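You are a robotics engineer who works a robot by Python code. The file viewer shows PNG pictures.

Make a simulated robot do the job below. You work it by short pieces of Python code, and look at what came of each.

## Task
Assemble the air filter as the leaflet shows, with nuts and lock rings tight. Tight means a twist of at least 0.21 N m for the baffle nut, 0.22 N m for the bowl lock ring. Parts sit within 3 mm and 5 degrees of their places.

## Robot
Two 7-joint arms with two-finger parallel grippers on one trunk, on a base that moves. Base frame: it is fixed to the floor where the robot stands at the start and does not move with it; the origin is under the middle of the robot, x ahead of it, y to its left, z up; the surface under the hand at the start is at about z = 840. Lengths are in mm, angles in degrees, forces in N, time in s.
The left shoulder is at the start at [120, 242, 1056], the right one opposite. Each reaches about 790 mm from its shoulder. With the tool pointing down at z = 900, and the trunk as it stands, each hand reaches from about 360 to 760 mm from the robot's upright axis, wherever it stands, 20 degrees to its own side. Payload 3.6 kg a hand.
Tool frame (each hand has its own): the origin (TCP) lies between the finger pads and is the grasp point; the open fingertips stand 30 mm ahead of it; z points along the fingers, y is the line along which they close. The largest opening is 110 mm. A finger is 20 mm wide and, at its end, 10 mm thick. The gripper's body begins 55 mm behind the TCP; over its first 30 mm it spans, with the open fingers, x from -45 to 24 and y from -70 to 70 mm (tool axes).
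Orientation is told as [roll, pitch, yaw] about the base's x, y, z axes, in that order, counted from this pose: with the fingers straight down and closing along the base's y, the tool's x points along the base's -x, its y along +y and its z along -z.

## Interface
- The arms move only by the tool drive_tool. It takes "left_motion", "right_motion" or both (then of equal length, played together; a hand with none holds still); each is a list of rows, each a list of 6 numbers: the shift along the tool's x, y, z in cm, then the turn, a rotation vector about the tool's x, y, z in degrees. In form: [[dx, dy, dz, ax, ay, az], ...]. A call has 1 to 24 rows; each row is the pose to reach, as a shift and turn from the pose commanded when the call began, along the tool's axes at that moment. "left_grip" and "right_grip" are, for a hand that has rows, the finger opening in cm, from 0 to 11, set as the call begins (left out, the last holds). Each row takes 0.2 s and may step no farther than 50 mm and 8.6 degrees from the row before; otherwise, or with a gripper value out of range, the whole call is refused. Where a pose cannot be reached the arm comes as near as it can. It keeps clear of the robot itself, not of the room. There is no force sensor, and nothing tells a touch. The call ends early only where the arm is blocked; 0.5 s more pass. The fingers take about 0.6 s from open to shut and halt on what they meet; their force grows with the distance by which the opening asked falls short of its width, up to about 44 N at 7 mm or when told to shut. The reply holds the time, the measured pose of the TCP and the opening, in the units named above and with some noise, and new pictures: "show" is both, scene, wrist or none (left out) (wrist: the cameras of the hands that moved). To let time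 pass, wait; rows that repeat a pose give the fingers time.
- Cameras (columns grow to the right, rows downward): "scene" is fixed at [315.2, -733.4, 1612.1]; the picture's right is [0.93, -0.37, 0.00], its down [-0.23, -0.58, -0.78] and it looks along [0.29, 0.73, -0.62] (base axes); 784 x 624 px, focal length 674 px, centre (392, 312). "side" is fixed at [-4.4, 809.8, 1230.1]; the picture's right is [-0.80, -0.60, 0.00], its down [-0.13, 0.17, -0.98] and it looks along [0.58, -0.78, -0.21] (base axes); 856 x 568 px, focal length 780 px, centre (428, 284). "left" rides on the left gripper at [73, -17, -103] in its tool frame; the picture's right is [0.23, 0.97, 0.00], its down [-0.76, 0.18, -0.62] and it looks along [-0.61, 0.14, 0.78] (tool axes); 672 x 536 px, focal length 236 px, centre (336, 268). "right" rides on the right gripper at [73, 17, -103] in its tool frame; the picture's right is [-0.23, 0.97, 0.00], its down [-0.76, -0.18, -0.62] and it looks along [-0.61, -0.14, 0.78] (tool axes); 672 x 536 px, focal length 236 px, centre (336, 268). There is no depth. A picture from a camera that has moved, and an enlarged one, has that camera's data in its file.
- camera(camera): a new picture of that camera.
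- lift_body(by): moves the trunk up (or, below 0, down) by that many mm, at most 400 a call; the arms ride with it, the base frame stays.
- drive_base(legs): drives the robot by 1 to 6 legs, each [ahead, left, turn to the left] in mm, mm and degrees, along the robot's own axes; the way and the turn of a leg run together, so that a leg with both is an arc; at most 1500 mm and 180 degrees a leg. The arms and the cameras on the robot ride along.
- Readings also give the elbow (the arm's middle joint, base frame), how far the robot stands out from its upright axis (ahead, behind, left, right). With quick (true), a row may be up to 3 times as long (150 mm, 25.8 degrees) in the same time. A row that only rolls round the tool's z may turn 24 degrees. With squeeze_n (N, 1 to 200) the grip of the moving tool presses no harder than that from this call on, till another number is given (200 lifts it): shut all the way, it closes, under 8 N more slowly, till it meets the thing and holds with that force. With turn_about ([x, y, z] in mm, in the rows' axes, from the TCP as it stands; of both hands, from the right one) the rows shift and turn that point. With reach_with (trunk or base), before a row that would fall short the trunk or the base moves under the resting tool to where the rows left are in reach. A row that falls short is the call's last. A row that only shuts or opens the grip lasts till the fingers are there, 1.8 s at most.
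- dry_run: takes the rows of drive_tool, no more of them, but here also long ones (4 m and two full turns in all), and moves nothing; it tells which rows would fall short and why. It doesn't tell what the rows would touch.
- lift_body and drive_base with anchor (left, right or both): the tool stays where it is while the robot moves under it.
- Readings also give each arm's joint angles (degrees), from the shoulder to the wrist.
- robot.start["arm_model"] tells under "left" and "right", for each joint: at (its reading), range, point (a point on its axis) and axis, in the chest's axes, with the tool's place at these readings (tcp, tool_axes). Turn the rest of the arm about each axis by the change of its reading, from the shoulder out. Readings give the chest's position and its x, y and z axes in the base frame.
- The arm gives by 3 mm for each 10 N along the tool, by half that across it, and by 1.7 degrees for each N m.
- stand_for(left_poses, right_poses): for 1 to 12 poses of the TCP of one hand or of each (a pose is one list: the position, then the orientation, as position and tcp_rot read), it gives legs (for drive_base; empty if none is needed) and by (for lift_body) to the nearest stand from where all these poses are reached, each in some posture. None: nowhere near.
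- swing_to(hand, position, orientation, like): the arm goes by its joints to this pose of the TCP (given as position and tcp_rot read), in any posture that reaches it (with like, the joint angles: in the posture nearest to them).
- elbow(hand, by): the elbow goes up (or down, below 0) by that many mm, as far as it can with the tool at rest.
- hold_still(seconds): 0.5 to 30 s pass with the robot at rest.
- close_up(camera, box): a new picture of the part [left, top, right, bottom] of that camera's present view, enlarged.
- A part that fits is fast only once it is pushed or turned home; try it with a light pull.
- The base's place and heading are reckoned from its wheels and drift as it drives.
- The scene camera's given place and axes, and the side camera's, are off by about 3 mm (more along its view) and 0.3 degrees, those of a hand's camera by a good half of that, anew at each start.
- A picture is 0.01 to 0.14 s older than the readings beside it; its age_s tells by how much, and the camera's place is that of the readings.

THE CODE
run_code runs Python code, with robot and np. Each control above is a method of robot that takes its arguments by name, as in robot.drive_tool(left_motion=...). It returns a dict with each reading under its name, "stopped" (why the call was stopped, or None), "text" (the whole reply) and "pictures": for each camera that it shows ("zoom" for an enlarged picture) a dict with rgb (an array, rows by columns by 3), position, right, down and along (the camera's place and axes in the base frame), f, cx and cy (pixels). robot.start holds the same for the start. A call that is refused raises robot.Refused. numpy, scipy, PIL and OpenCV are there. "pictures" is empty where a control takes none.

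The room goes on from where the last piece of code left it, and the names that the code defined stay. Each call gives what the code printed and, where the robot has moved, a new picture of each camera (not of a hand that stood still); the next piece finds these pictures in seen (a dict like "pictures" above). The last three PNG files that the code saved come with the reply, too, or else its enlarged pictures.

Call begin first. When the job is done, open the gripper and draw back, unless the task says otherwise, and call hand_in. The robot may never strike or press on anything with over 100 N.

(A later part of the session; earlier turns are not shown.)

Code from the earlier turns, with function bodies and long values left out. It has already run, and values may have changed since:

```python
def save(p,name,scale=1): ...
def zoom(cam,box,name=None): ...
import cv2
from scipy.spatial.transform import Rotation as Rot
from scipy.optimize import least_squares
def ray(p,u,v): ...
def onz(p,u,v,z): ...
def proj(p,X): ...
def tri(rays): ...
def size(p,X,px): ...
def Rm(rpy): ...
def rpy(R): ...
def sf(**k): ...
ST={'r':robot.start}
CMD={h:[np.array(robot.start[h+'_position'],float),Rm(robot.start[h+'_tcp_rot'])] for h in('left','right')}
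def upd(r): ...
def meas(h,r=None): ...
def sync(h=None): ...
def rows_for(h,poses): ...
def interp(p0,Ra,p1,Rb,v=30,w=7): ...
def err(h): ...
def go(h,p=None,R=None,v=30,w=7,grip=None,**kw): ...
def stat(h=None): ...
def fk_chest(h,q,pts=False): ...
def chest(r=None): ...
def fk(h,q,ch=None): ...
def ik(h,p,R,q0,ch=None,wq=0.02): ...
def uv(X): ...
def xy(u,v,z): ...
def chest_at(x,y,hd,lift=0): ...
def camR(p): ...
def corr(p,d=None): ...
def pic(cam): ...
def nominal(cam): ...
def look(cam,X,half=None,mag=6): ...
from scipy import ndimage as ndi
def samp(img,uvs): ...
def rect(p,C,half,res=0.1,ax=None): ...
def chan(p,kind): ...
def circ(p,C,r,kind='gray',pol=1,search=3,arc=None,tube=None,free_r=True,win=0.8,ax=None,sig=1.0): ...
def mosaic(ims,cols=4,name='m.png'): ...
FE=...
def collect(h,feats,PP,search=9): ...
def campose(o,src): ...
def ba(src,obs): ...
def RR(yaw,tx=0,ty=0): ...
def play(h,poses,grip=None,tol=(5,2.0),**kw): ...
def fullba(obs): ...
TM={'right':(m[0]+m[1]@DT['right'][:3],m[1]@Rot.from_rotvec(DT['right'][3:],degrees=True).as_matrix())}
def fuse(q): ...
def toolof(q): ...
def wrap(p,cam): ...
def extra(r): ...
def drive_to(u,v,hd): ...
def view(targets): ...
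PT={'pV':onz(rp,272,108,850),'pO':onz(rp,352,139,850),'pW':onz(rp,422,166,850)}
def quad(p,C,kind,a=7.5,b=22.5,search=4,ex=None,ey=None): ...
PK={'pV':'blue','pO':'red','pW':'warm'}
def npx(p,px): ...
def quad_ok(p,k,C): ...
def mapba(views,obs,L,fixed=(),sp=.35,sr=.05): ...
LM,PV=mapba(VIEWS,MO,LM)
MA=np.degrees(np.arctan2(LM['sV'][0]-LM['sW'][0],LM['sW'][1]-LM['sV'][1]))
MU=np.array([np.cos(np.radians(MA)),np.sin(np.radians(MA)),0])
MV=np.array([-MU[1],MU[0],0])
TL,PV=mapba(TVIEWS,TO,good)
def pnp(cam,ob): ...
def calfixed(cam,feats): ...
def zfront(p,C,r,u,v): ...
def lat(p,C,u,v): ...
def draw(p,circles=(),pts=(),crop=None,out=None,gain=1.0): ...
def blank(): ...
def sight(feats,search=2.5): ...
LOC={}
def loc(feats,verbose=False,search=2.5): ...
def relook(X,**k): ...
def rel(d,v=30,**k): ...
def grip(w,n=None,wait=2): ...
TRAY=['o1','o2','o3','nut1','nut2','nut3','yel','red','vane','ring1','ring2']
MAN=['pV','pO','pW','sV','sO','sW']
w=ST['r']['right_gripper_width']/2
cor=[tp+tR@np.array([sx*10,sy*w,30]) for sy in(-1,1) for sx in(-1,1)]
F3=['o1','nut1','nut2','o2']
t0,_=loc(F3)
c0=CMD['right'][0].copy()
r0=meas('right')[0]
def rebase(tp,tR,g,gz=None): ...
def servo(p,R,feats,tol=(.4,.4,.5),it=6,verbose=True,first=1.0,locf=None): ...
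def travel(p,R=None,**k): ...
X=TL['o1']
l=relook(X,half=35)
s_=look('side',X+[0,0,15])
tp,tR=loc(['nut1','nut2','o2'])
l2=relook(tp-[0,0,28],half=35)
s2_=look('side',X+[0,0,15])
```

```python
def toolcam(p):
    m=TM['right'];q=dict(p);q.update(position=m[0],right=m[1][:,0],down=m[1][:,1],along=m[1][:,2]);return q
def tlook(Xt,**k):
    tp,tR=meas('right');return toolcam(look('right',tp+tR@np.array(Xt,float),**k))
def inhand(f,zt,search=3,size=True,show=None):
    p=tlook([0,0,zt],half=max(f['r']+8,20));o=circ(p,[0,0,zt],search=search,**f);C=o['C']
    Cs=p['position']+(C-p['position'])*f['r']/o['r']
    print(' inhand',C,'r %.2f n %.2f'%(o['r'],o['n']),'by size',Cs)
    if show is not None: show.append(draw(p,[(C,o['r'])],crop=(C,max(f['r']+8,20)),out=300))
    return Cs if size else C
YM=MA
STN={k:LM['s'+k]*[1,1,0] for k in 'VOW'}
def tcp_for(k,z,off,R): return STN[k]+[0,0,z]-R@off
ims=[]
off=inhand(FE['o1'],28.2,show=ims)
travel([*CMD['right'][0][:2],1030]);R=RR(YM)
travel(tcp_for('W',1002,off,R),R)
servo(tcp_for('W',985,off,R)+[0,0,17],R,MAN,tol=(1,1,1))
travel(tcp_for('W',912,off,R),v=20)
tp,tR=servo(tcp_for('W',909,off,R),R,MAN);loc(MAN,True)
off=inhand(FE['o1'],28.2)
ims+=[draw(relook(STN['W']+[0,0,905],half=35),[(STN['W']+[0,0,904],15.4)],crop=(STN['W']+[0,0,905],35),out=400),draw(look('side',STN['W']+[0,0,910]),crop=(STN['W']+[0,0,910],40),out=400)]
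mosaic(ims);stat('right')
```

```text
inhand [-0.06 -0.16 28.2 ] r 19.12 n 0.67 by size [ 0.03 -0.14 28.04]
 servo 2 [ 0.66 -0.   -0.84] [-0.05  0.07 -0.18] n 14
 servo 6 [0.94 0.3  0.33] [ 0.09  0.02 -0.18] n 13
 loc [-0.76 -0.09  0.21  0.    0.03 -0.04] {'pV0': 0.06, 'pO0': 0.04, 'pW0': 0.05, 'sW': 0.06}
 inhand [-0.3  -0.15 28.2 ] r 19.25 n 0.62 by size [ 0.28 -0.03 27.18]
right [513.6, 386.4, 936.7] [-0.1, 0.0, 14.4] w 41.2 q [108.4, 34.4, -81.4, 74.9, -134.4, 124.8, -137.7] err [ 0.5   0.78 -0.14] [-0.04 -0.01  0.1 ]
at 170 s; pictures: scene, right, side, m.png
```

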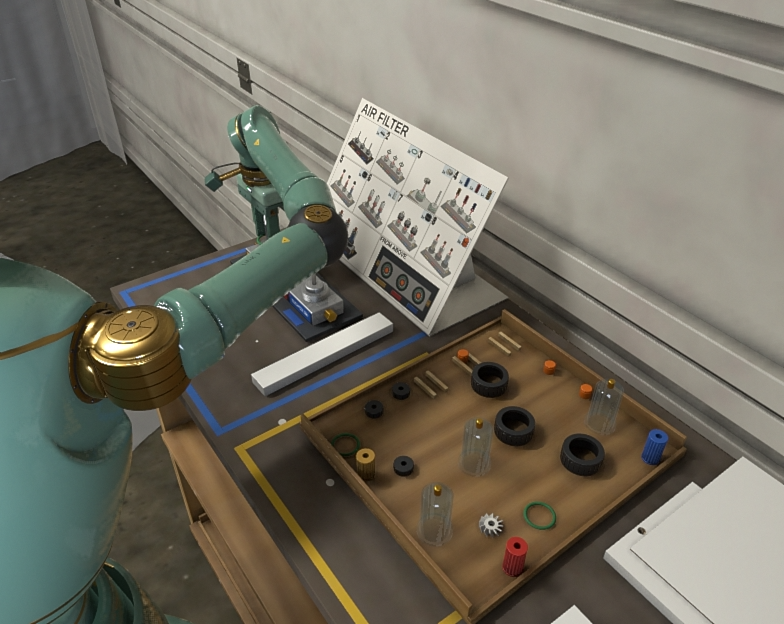

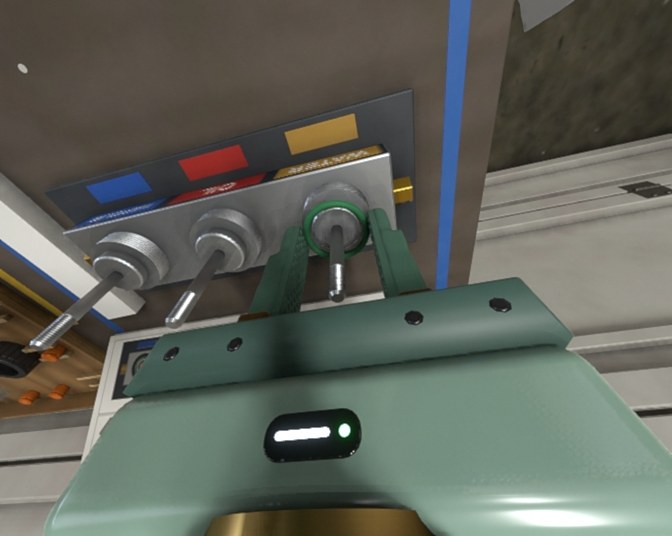

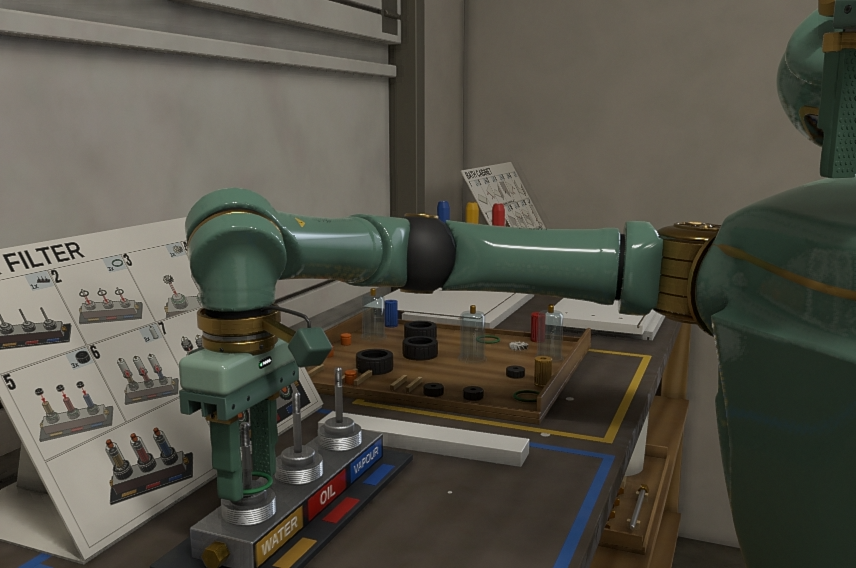

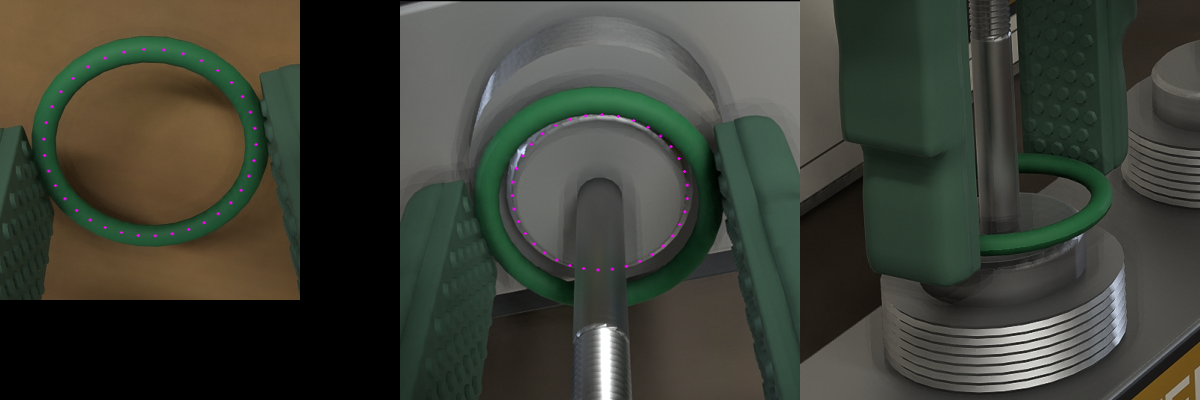

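```python
off=np.array([-.1,-.15,28.2])
servo(tcp_for('W',907.5,off,R),R,MAN,first=.4,tol=(.45,.45,.8))
go('right',tcp_for('W',897.6,off,R),R,v=3)
tp,tR=loc(MAN);print(tp-CMD['right'][0]);inhand(FE['o1'],28.2)
ims=[draw(relook(STN['W']+[0,0,900],half=35),[(STN['W']+[0,0,897],19.1)],crop=(STN['W']+[0,0,900],35),out=400),draw(look('side',STN['W']+[0,0,905]),crop=(STN['W']+[0,0,905],40),out=400)]
mosaic(ims);stat('right')
```

```text
servo 1 [-0.15 -0.31 -0.27] [ 0.05  0.03 -0.18] n 12
[ 0.18  0.03 -0.32]
 inhand [-0.38 -0.22 28.2 ] r 19.34 n 0.47 by size [ 0.56 -0.01 26.53]
right [513.8, 386.3, 925.4] [-0.1, 0.0, 13.8] w 41.2 q [107.0, 34.5, -81.2, 75.1, -134.6, 123.4, -136.5] err [ 0.26  0.52 -0.4 ] [-0.1  -0.02 -0.39]
at 173 s; pictures: scene, right, side, m.png
```

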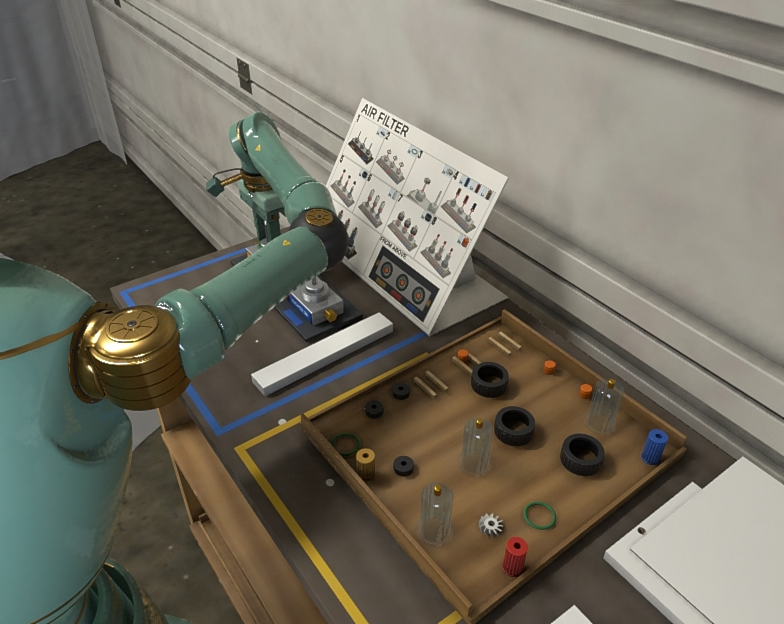

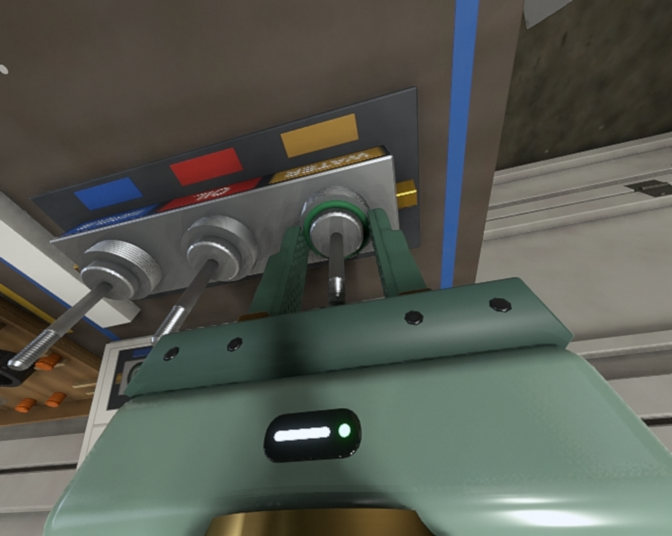

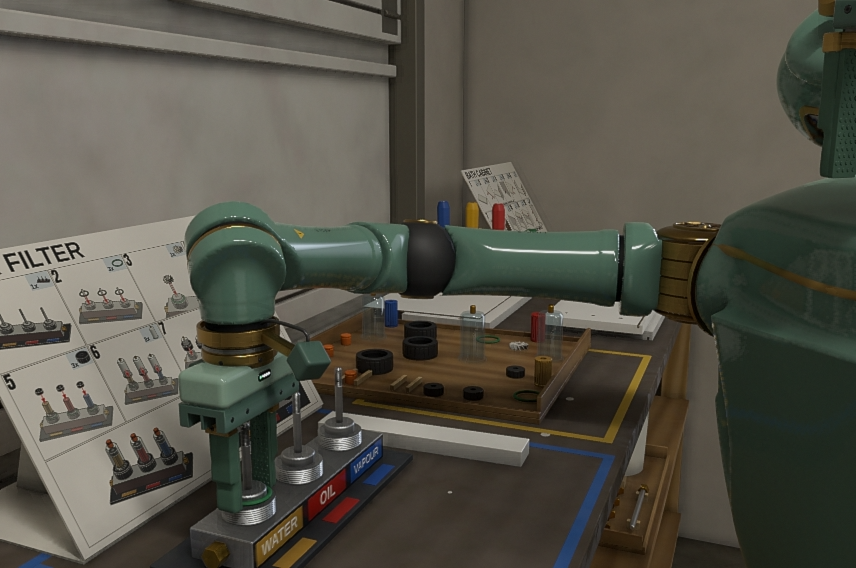

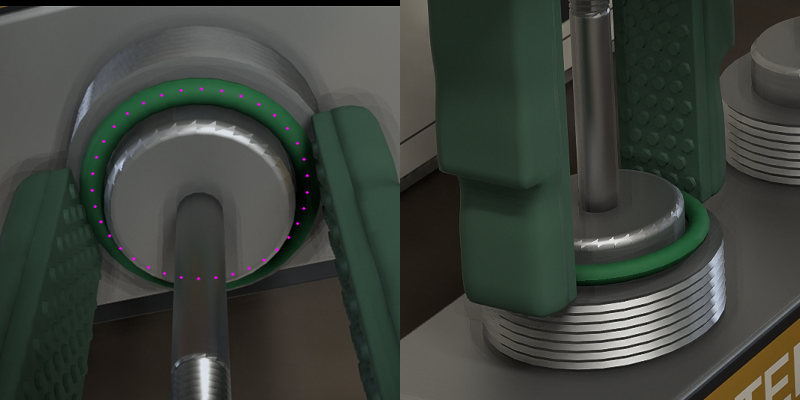

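```python
grip(52,wait=3);rel([0,0,15],v=8);travel([*CMD['right'][0][:2],1030]);TRAY.remove('o1')
def near(k,n=4):
    L=sorted([j for j in TRAY if j!=k],key=lambda j:np.linalg.norm((TL[j]-TL[k])[:2]));return L[:n]
def pick_o(k,yaw,w=54):
    X=TL[k];R=RR(yaw);F=[k]+near(k)
    travel([X[0],X[1],1030],R,grip=w);travel([X[0],X[1],960]);servo([X[0],X[1],930],R,F,tol=(1,1,40),it=2)
    go('right',[X[0],X[1],886],R,v=15)
    servo([X[0],X[1],881],R,F,tol=(.6,.6,.8),first=.6)
    servo([X[0],X[1],878.3],R,F,tol=(.7,.7,.35),first=.4)
    w=grip(30,12,wait=5);print('w',w);TRAY.remove(k)
    rel([0,0,20],v=6);travel([X[0],X[1],1030])
    return inhand(FE[k],28.2,size=False,show=ims)
def put_o(st,off):
    R=RR(YM);travel(tcp_for(st,1002,off,R),R)
    servo(tcp_for(st,1002,off,R),R,MAN,tol=(1.5,1.5,2))
    go('right',tcp_for(st,910,off,R),R,v=20)
    servo(tcp_for(st,907.5,off,R),R,MAN,first=.6,tol=(.45,.45,.8),it=10)
    go('right',tcp_for(st,897.6,off,R),R,v=3)
    tp,tR=loc(MAN);print(tp-CMD['right'][0])
    ims.extend([draw(relook(STN[st]+[0,0,900],half=35),[(STN[st]+[0,0,897],19.1)],crop=(STN[st]+[0,0,900],35),out=300),draw(look('side',STN[st]+[0,0,905]),crop=(STN[st]+[0,0,905],40),out=300)])
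ims=[]
off=pick_o('o3',-70);stat('right')
assert 39<ST['r']['right_gripper_width']<43
put_o('O',off);mosaic(ims)
```

```text
servo 0 [  0.74   0.77 -28.3 ] [-0.13  0.05  0.11] n 3
 servo 2 [-0.32  0.32  0.05] [-0.14 -0.08  0.14] n 2
 servo 1 [0.32 0.42 0.13] [-0.11 -0.1   0.17] n 2
w 39.6
 inhand [-0.32 -0.21 28.2 ] r 19.18 n 0.60 by size [-0.02 -0.14 27.67]
right [697.6, -311.6, 1032.9] [-0.2, -0.2, -69.8] w 39.6 q [81.4, 127.0, -59.5, 69.5, -128.6, 132.5, -151.5] err [-0.51  0.48  1.16] [-0.13  0.02  0.12]
 servo 1 [ 0.16 -0.17  0.05] [0.02 0.01 0.03] n 14
 servo 4 [ 0.21 -0.2   0.45] [0.01 0.01 0.02] n 13
right [532.3, 303.7, 932.6] [-0.1, -0.3, 14.1] w 39.2 q [-37.9, 136.7, 48.6, 93.5, -91.4, 89.2, -123.2] err [-1.8   0.14  6.8 ] [-0.02 -0.32 -0.09]
Traceback (most recent call last):
  File "code33", line 25, in <module>
    put_o('O',off);mosaic(ims)
    ~~~~~^^^^^^^^^
  File "code33", line 19, in put_o
    go('right',tcp_for(st,897.6,off,R),R,v=3)
    ~~^^^^^^^^^^^^^^^^^^^^^^^^^^^^^^^^^^^^^^^
  File "code9", line 40, in go
    return play(h,interp(*CMD[h],p,R,v,w),grip,**kw)
  File "code17", line 18, in play
    stat(h); sync(h); raise RuntimeError('stopped or off')
                      ^^^^^^^^^^^^^^^^^^^^^^^^^^^^^^^^^^^^
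RuntimeError: stopped or off
at 209 s; pictures: scene, right, side, 935_zoom.png, 936_zoom.png, 937_zoom.png
```

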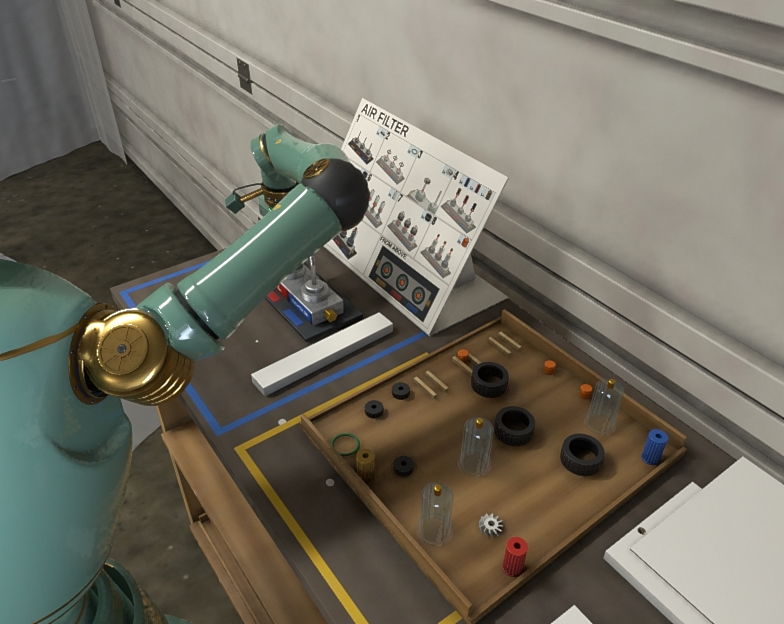

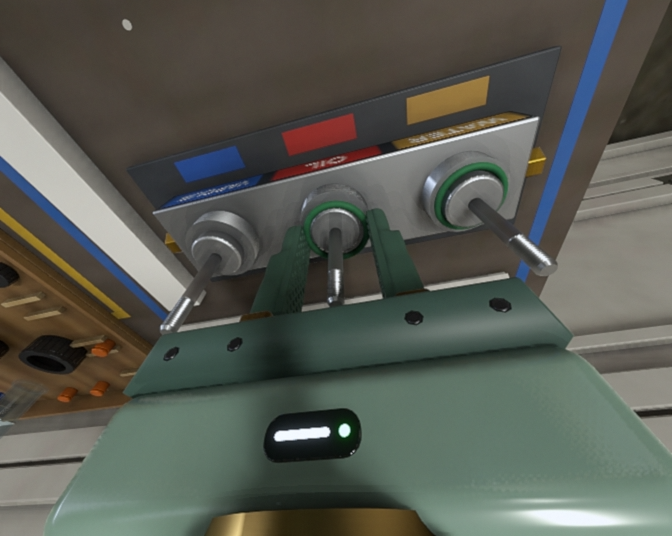

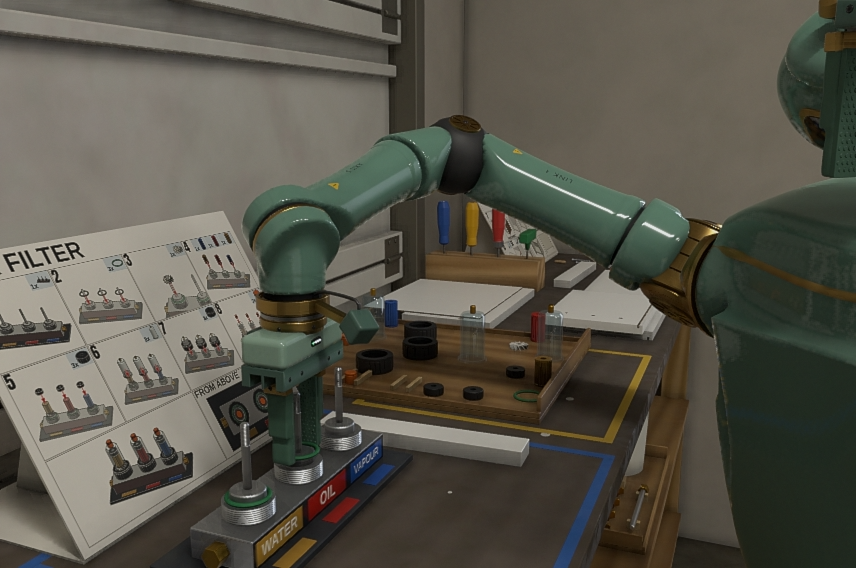

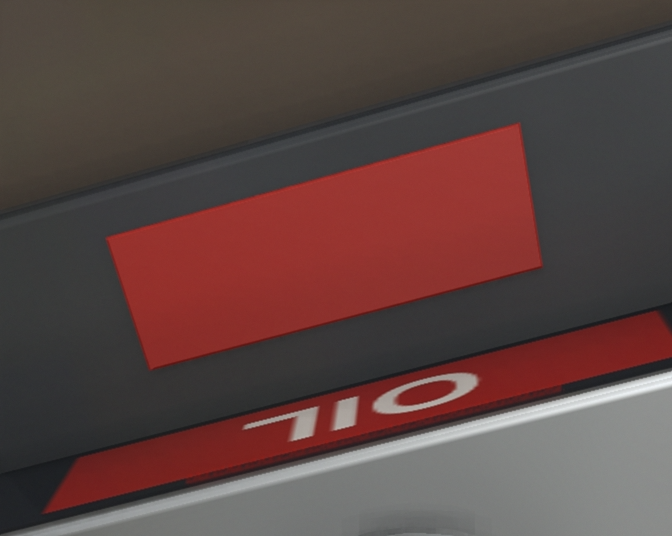

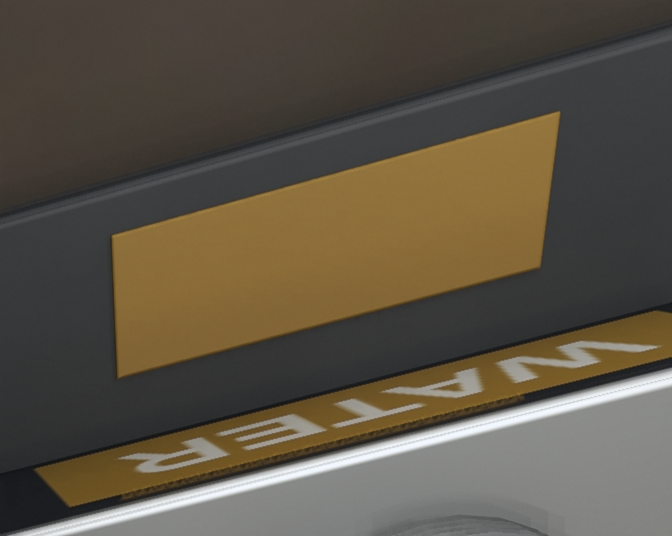

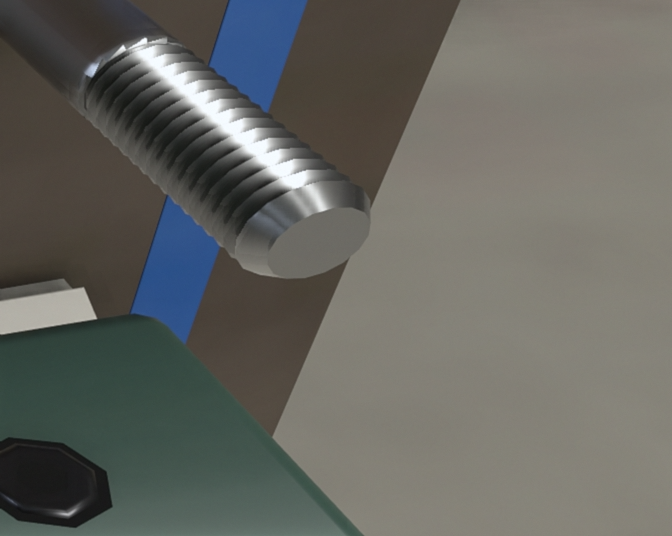

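```python
tp,tR=loc(MAN,True);print(tp-STN['O'])
ims=[draw(relook(STN['O']+[0,0,904],half=28),[(STN['O']+[0,0,904],15.4)],crop=(STN['O']+[0,0,904],28),out=450),draw(look('side',STN['O']+[0,0,905]),crop=(STN['O']+[0,0,905],35),out=450)]
play('right',interp(*CMD['right'],CMD['right'][0]+[0,0,12],CMD['right'][1],v=4),tol=(12,3))
tp,tR=loc(MAN,True);print(tp-STN['O']);rebase(tp,tR,1);stat('right')
ims+=[draw(relook(tp-[0,0,28],half=28),[(tp-[0,0,28.2],19.1)],crop=(tp-[0,0,28],28),out=450),draw(look('side',STN['O']+[0,0,905]),crop=(STN['O']+[0,0,905],35),out=450)]
mosaic(ims,2)
```

```text
loc [ 0.02 -0.26  1.69  0.03 -0.03  0.07] {'pV0': 0.01, 'pO0': 0.02, 'pW0': 0.03, 'sW': 0.05}
[ -0.66   0.14 929.81]
 loc [-0.16 -0.51 -0.32  0.03 -0.    0.06] {'pV0': 0.04, 'pO0': 0.02, 'pW0': 0.01, 'sO': 0.09, 'sW': 0.05}
[ -0.46   0.77 938.63]
right [534.7, 304.7, 938.9] [0.0, 0.1, 14.0] w 39.4 q [-37.0, 136.8, 48.4, 93.2, -90.7, 90.1, -124.1] err [0.7  0.5  0.27] [ 0.    0.08 -0.15]
at 211 s; pictures: scene, right, side, m.png
```

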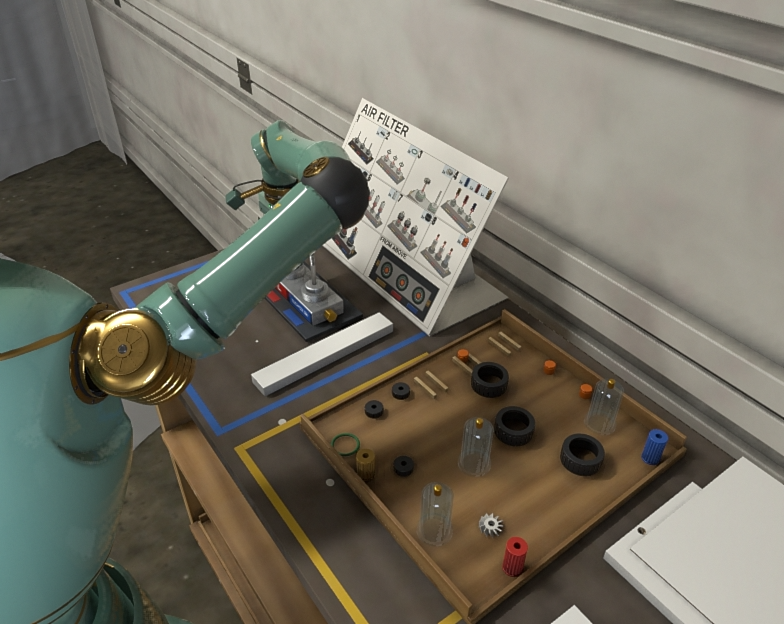

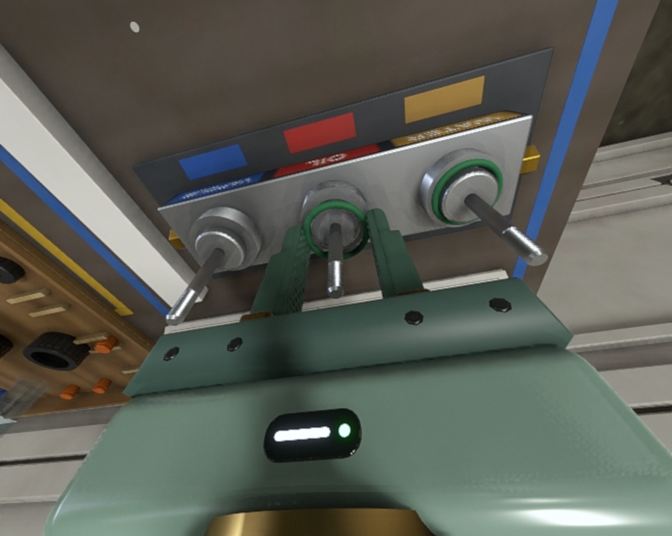

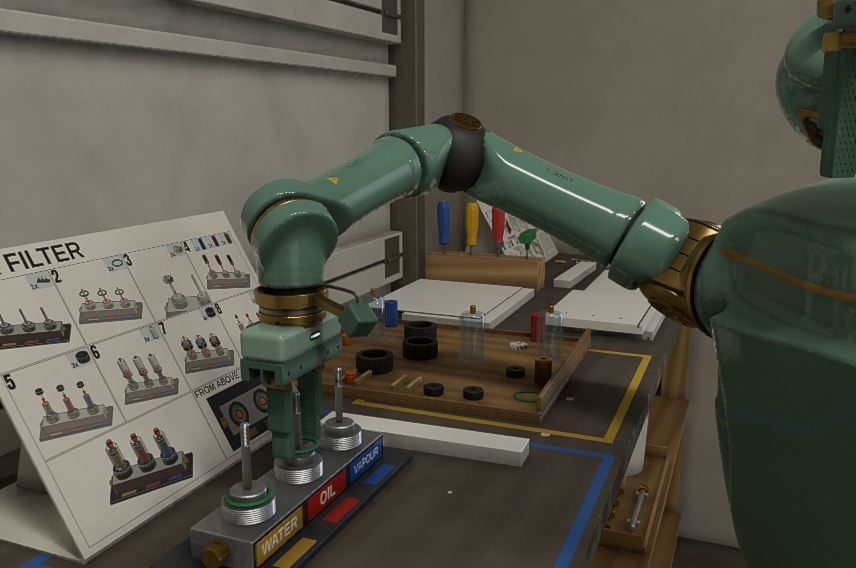

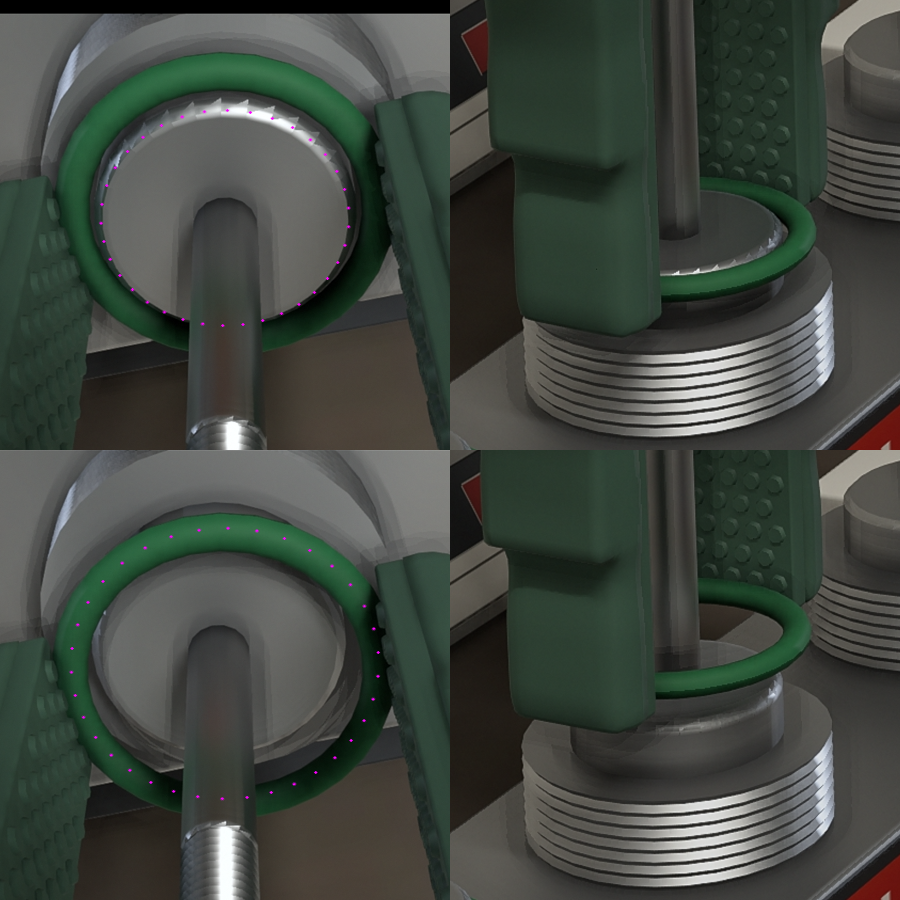

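```python
R=RR(YM);off=np.array([-.1,-.15,28.0])
servo(tcp_for('O',907,off,R),R,MAN,first=.8,tol=(.45,.45,.8),it=10)
print('w',grip(30,4,wait=4));inhand(FE['o3'],28.2)
for z in(903,900,897.6):
    go('right',tcp_for('O',z,off,R),R,v=2);tp,tR=loc(MAN);e=tp-CMD['right'][0];print(z,e,ST['r']['right_gripper_width'])
    if e[2]>1.8: break
st='O'
mosaic([draw(relook(STN[st]+[0,0,900],half=30),[(STN[st]+[0,0,897],19.1)],crop=(STN[st]+[0,0,900],30),out=400),draw(look('side',STN[st]+[0,0,905]),crop=(STN[st]+[0,0,905],40),out=400)])
```

```text
servo 1 [ 0.36 -0.12  0.  ] [ 0.01 -0.01  0.04] n 13
w 39.1
 inhand [-0.69 -0.19 28.2 ] r 19.31 n 0.58 by size [ 0.12 -0.01 26.77]
903 [ 0.08 -0.65  0.04] 39.1
900 [-0.2  -0.49  0.17] 39.1
897.6 [-0.42  0.01 -0.29] 39.1
at 218 s; pictures: scene, right, side, m.png
```

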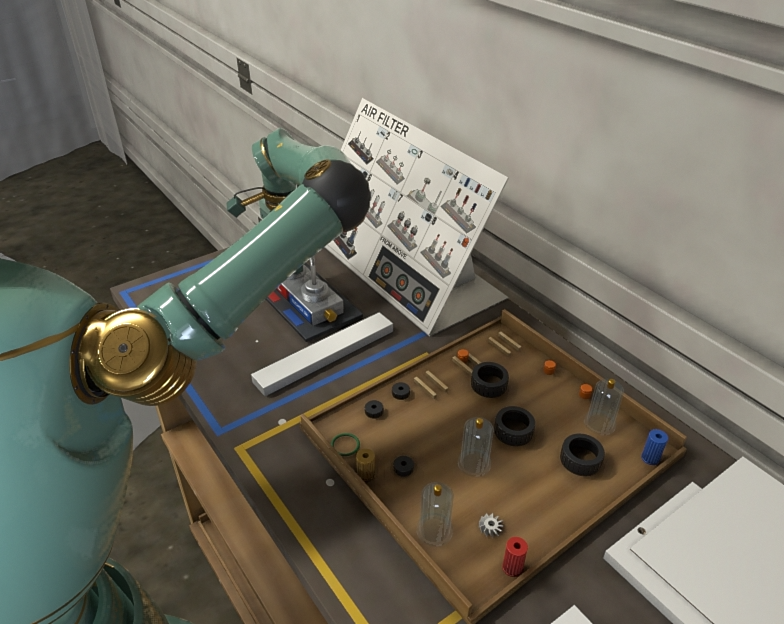

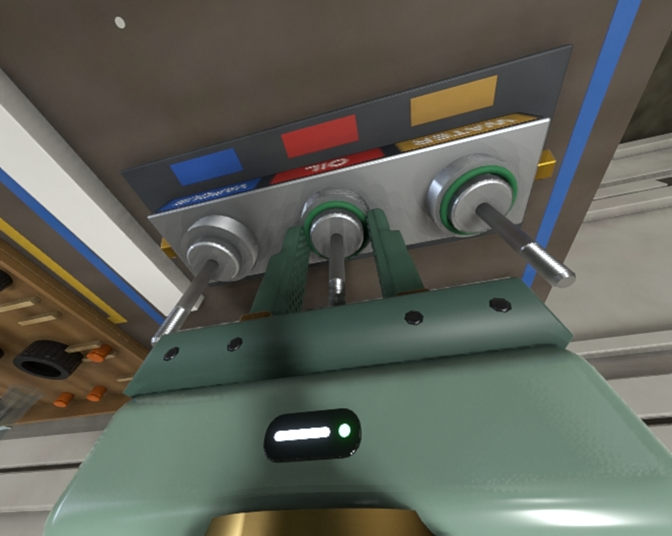

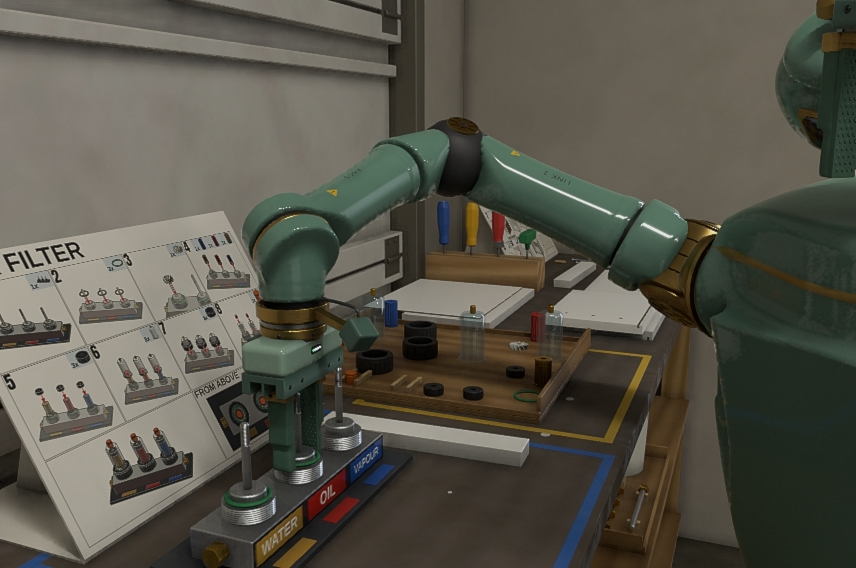

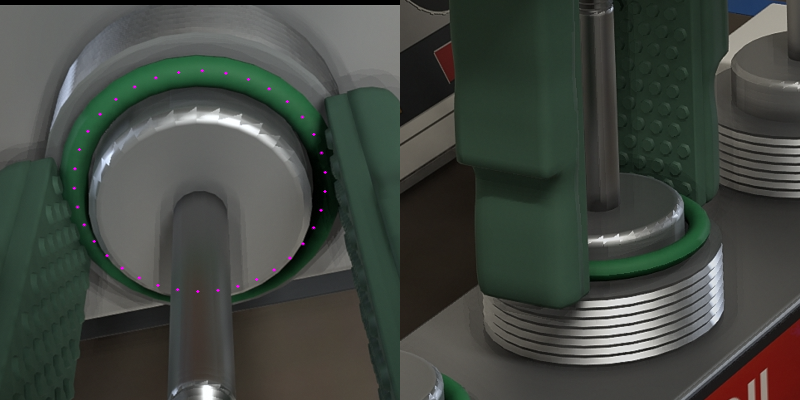

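```python
grip(52,12,wait=3);rel([0,0,15],v=8);travel([*CMD['right'][0][:2],1030])
def insert(st,off,R,z_entry,z_end,feats=None,tries=6,tol=.4,step=3.0,depth=4.0,v=2,lim=1.3,above=1.6):
    """bring the held point to z_entry+above, feed it in; back off and retry when it stands on a rim"""
    feats=feats or MAN
    for t in range(tries):
        servo(tcp_for(st,z_entry+above,off,R),R,feats,first=.6,tol=(tol,tol,.8),it=10)
        z=z_entry+above;ok=True
        while z>max(z_end,z_entry-depth)+.01:
            z=max(z-step,z_end,z_entry-depth);go('right',tcp_for(st,z,off,R),R,v=v);tp,tR=loc(feats);e=tp-CMD['right'][0];print('  z %.1f'%z,e)
            if e[2]>lim and z<z_entry-1.5: ok=False;break
        if ok: return True
        go('right',tcp_for(st,z_entry+above+.5,off,R),R,v=4)
    return False
def snap(st,z,half=35,circles=()):
    C=STN[st]+[0,0,z];ims.extend([draw(relook(C,half=half),circles,crop=(C,half),out=350),draw(look('side',C,half=half+5),crop=(C,half+5),out=350)])
X=TL['o2']
travel([560,-60,1030],RR(-40));travel([560,-100,1030],RR(-166.5))
r=robot.dry_run(right_motion=rows_for('right',[(np.array([X[0],X[1],1030]),RR(-166.5)),(np.array([X[0],X[1],878]),RR(-166.5))]));print(r['text'])
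travel([X[0],X[1],1030],grip=50);travel([X[0],X[1],930]);tp,tR=servo([X[0],X[1],925],RR(-166.5),['o2']+near('o2'));stat('right')
l=relook(X,half=60);w=25
cor=[np.array([X[0],X[1],848])+tR@np.array([sx*12,sy*ww,0]) for sy in(-1,1) for sx in(-1,1) for ww in (w,w+15)]
mosaic([draw(l,pts=cor)])
```

```text
right hand would fall short: row 2 (row 2: joint 4 at its end (1 is at the shoulder); short by 29.0 mm and 0.0 degrees; the last pose is in reach with the trunk moved by 50.0 mm; with reach_with the robot looks for a place from which the rows are in reach)
 servo 6 [-0.5   0.24  0.05] [ 0.2   0.1  -0.07] n 4
right [500.4, -103.5, 926.2] [0.3, 0.1, -166.4] w 49.6 q [110.4, 135.7, -77.8, 143.4, -124.8, 127.2, 9.4] err [0.13 0.84 1.23] [-0.15 -0.11  0.06]
at 238 s; pictures: scene, right, side, m.png
```

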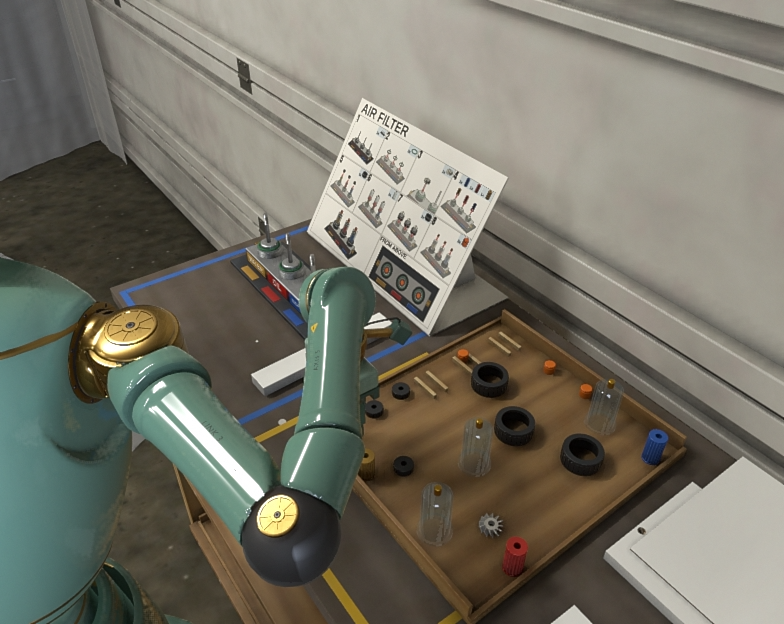

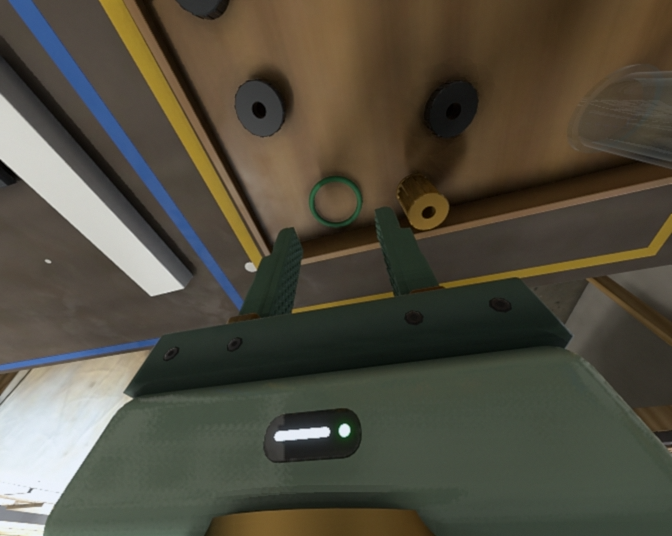

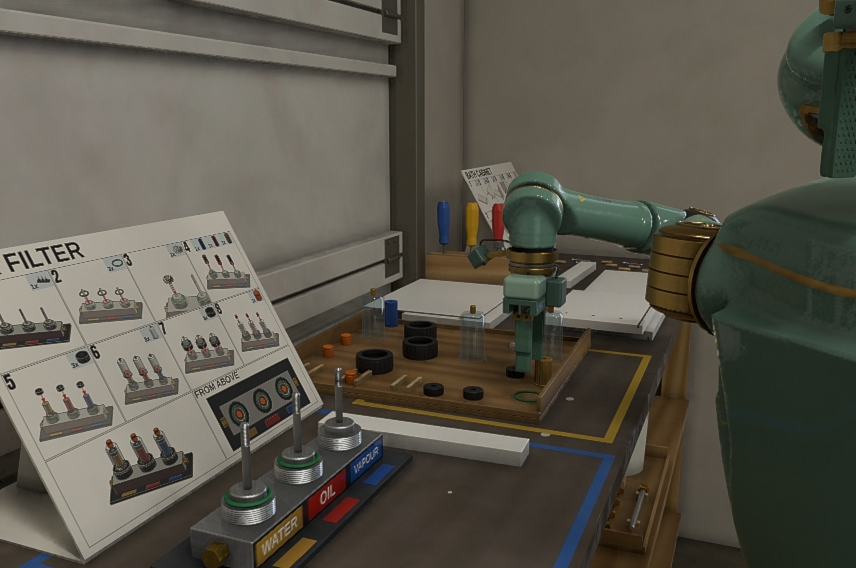

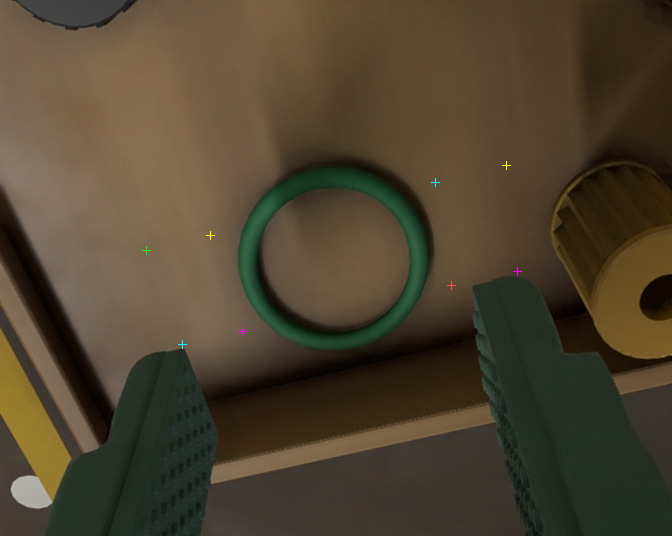

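```python
travel([X[0],X[1],980])
def trunk(by):
    r=upd(robot.lift_body(by=by));print(extra(r));upd(robot.hold_still(seconds=1));sync()
trunk(80);stat()
R=RR(-166.5)
r=robot.dry_run(right_motion=rows_for('right',[(np.array([X[0],X[1],950]),R),(np.array([X[0],X[1],876]),R)]));print(r['text'])
assert 'short' not in r['text']
ims=[];off=pick_o('o2',-166.5,w=50);stat('right');mosaic(ims)
```

```text
[]
left [27.4, 308.5, 1303.3] [-0.1, 0.3, 60.0] w 109.9 q [155.6, 35.0, -87.4, 100.2, -94.3, 145.4, -160.5] err [0. 0. 0.] [0. 0. 0.]
right [499.5, -103.8, 1059.4] [-0.1, 0.2, -166.5] w 49.6 q [66.7, 140.5, -52.1, 137.6, -91.5, 96.3, 20.5] err [0. 0. 0.] [0. 0. 0.]
base [-3.6, -36.6, 59.8] chest [30.2, 18.8, 1145.8] [0.4957, 0.8483, -0.1864] trunk [-259.0, 504.0] out [368.0, 314.0, 460.0, 557.0]
every row is in reach
 servo 1 [-0.43  0.68  1.01] [-0.04 -0.15 -0.11] n 4
 servo 1 [0.21 0.08 0.59] [-0.07 -0.12 -0.06] n 4
 servo 1 [0.19 0.64 0.03] [0.   0.11 0.28] n 4
w 41.4
 inhand [-1.06 -0.51 28.2 ] r 19.33 n 0.58 by size [-0.18 -0.31 26.66]
right [497.2, -104.0, 1031.6] [0.2, 0.0, -166.7] w 41.4 q [69.5, 138.1, -57.9, 140.0, -96.3, 94.4, 24.4] err [-1.11  0.08  0.64] [-0.08  0.01 -0.01]
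at 255 s; pictures: scene, right, left, side, m.png
```

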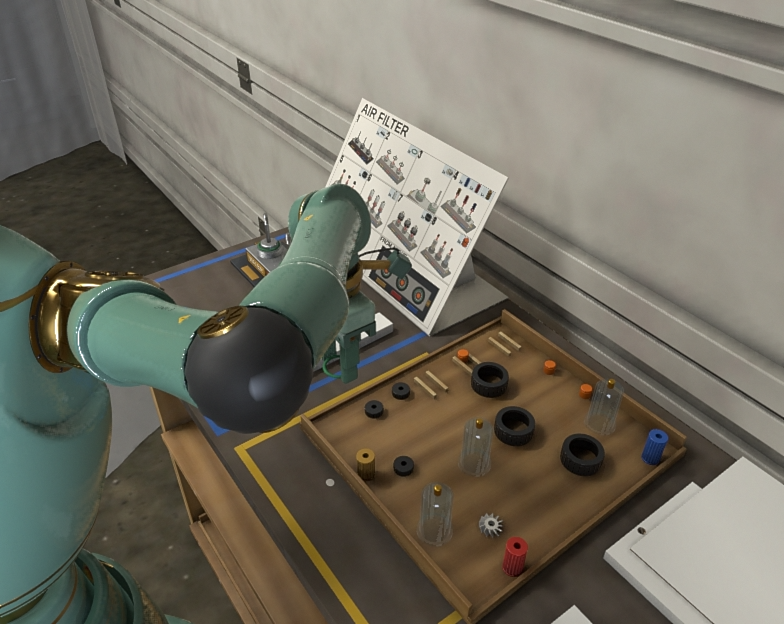

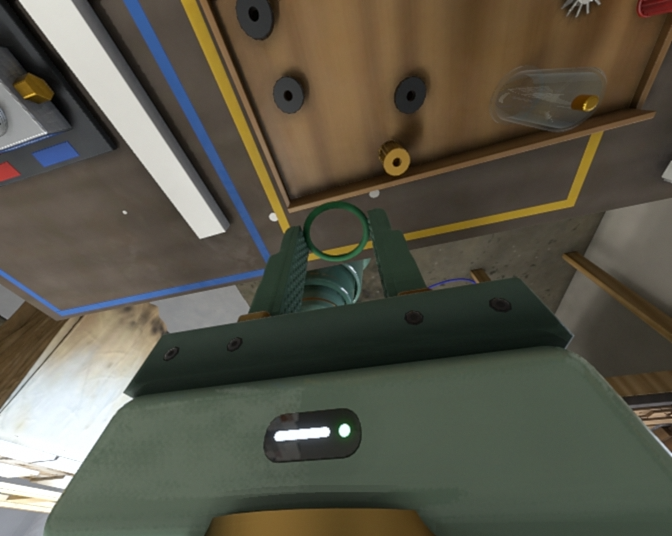

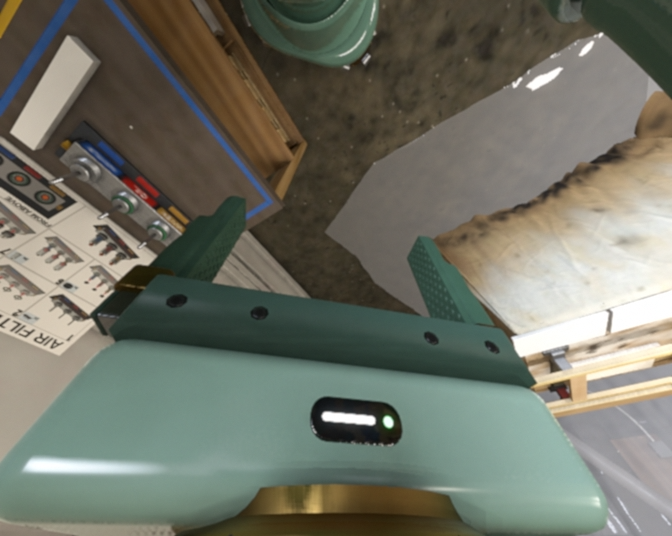

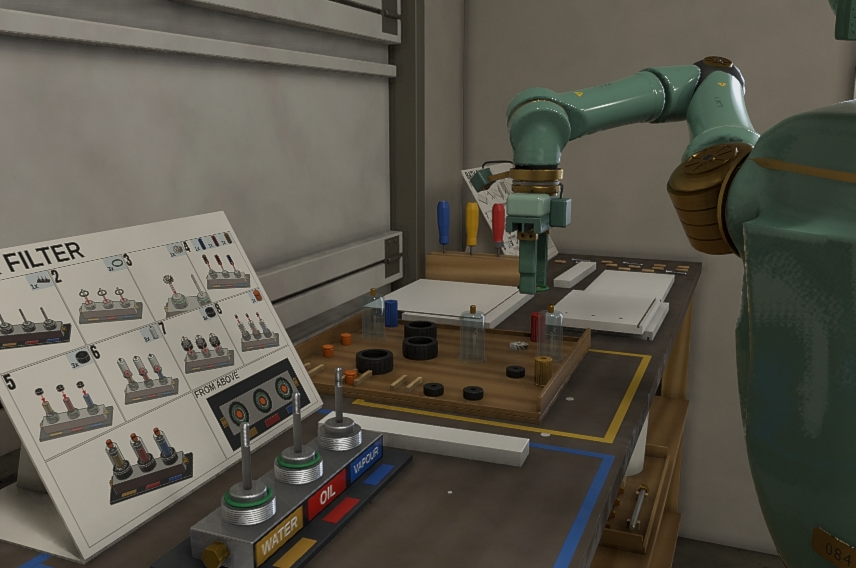

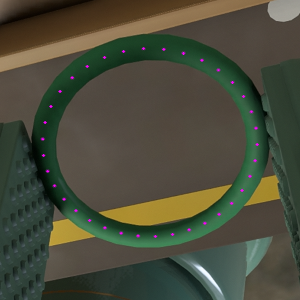

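```python
def axes_of(t): 
    Rr=Rot.from_rotvec([t[0],t[1],0],degrees=True).as_matrix();return Rr[:,0],Rr[:,1]
def ring3d(p,C,r,kind='green',tube=2.15,pol=1,win=1.3):
    img=cv2.GaussianBlur(chan(p,kind),(0,0),1.0);x=np.r_[C,0,0];th=np.radians(np.arange(0,360,4.))
    for it in range(4):
        ex,ey=axes_of(x[3:]);D=np.cos(th)[:,None]*ex+np.sin(th)[:,None]*ey;t=np.arange(-win,win,.04)
        def edge(r0,pl):
            gr=ndi.gaussian_filter1d(samp(img,proj(p,x[:3]+D[:,None,:]*(r0+t)[None,:,None])),2,axis=1,order=1,mode='nearest');gr=np.abs(gr) if pl==0 else gr*pl;k=gr.argmax(1);return r0+t[k],gr.max(1)*((k>0)&(k<len(t)-1))
        if tube: e1,w1=edge(r-tube,1);e2,w2=edge(r+tube,-1);e=(e1+e2)/2;w=np.minimum(w1,w2)
        else: e,w=edge(r,pol)
        ok=w>.25*np.percentile(w,75);Q=(x[:3]+D*e[:,None])[ok];dd=Q-p['position']
        def f(y):
            ex,ey=axes_of(y[3:]);n=np.cross(ex,ey);P=p['position']+dd*(((y[:3]-p['position'])@n)/(dd@n))[:,None];return np.linalg.norm(P-y[:3],axis=1)-r
        s=least_squares(f,x,loss='cauchy',f_scale=.06);x=s.x
    return x,(np.abs(s.fun)<.12).sum()/len(th)
travel([560,-60,1030]);travel([560,-60,1030],RR(-40))
p=tlook([0,0,28],half=28);print(ring3d(p,[-1,-.5,28],19.1))
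travel(STN['V']+[0,0,1030],RR(YM));p=tlook([0,0,28],half=28);print(ring3d(p,[-1,-.5,28],19.1))
mosaic([draw(p,crop=([0,0,28],28),out=350),draw(look('side',STN['V']+[0,0,1002]),crop=(STN['V']+[0,0,1002],32),out=350)])
```

```text
(array([-0.08, -0.02, 26.64,  2.21, -0.17]), np.float64(0.8111111111111111))
(array([-0.19, -0.01, 27.23, -1.28,  0.1 ]), np.float64(0.7555555555555555))
at 263 s; pictures: scene, right, side, m.png
```

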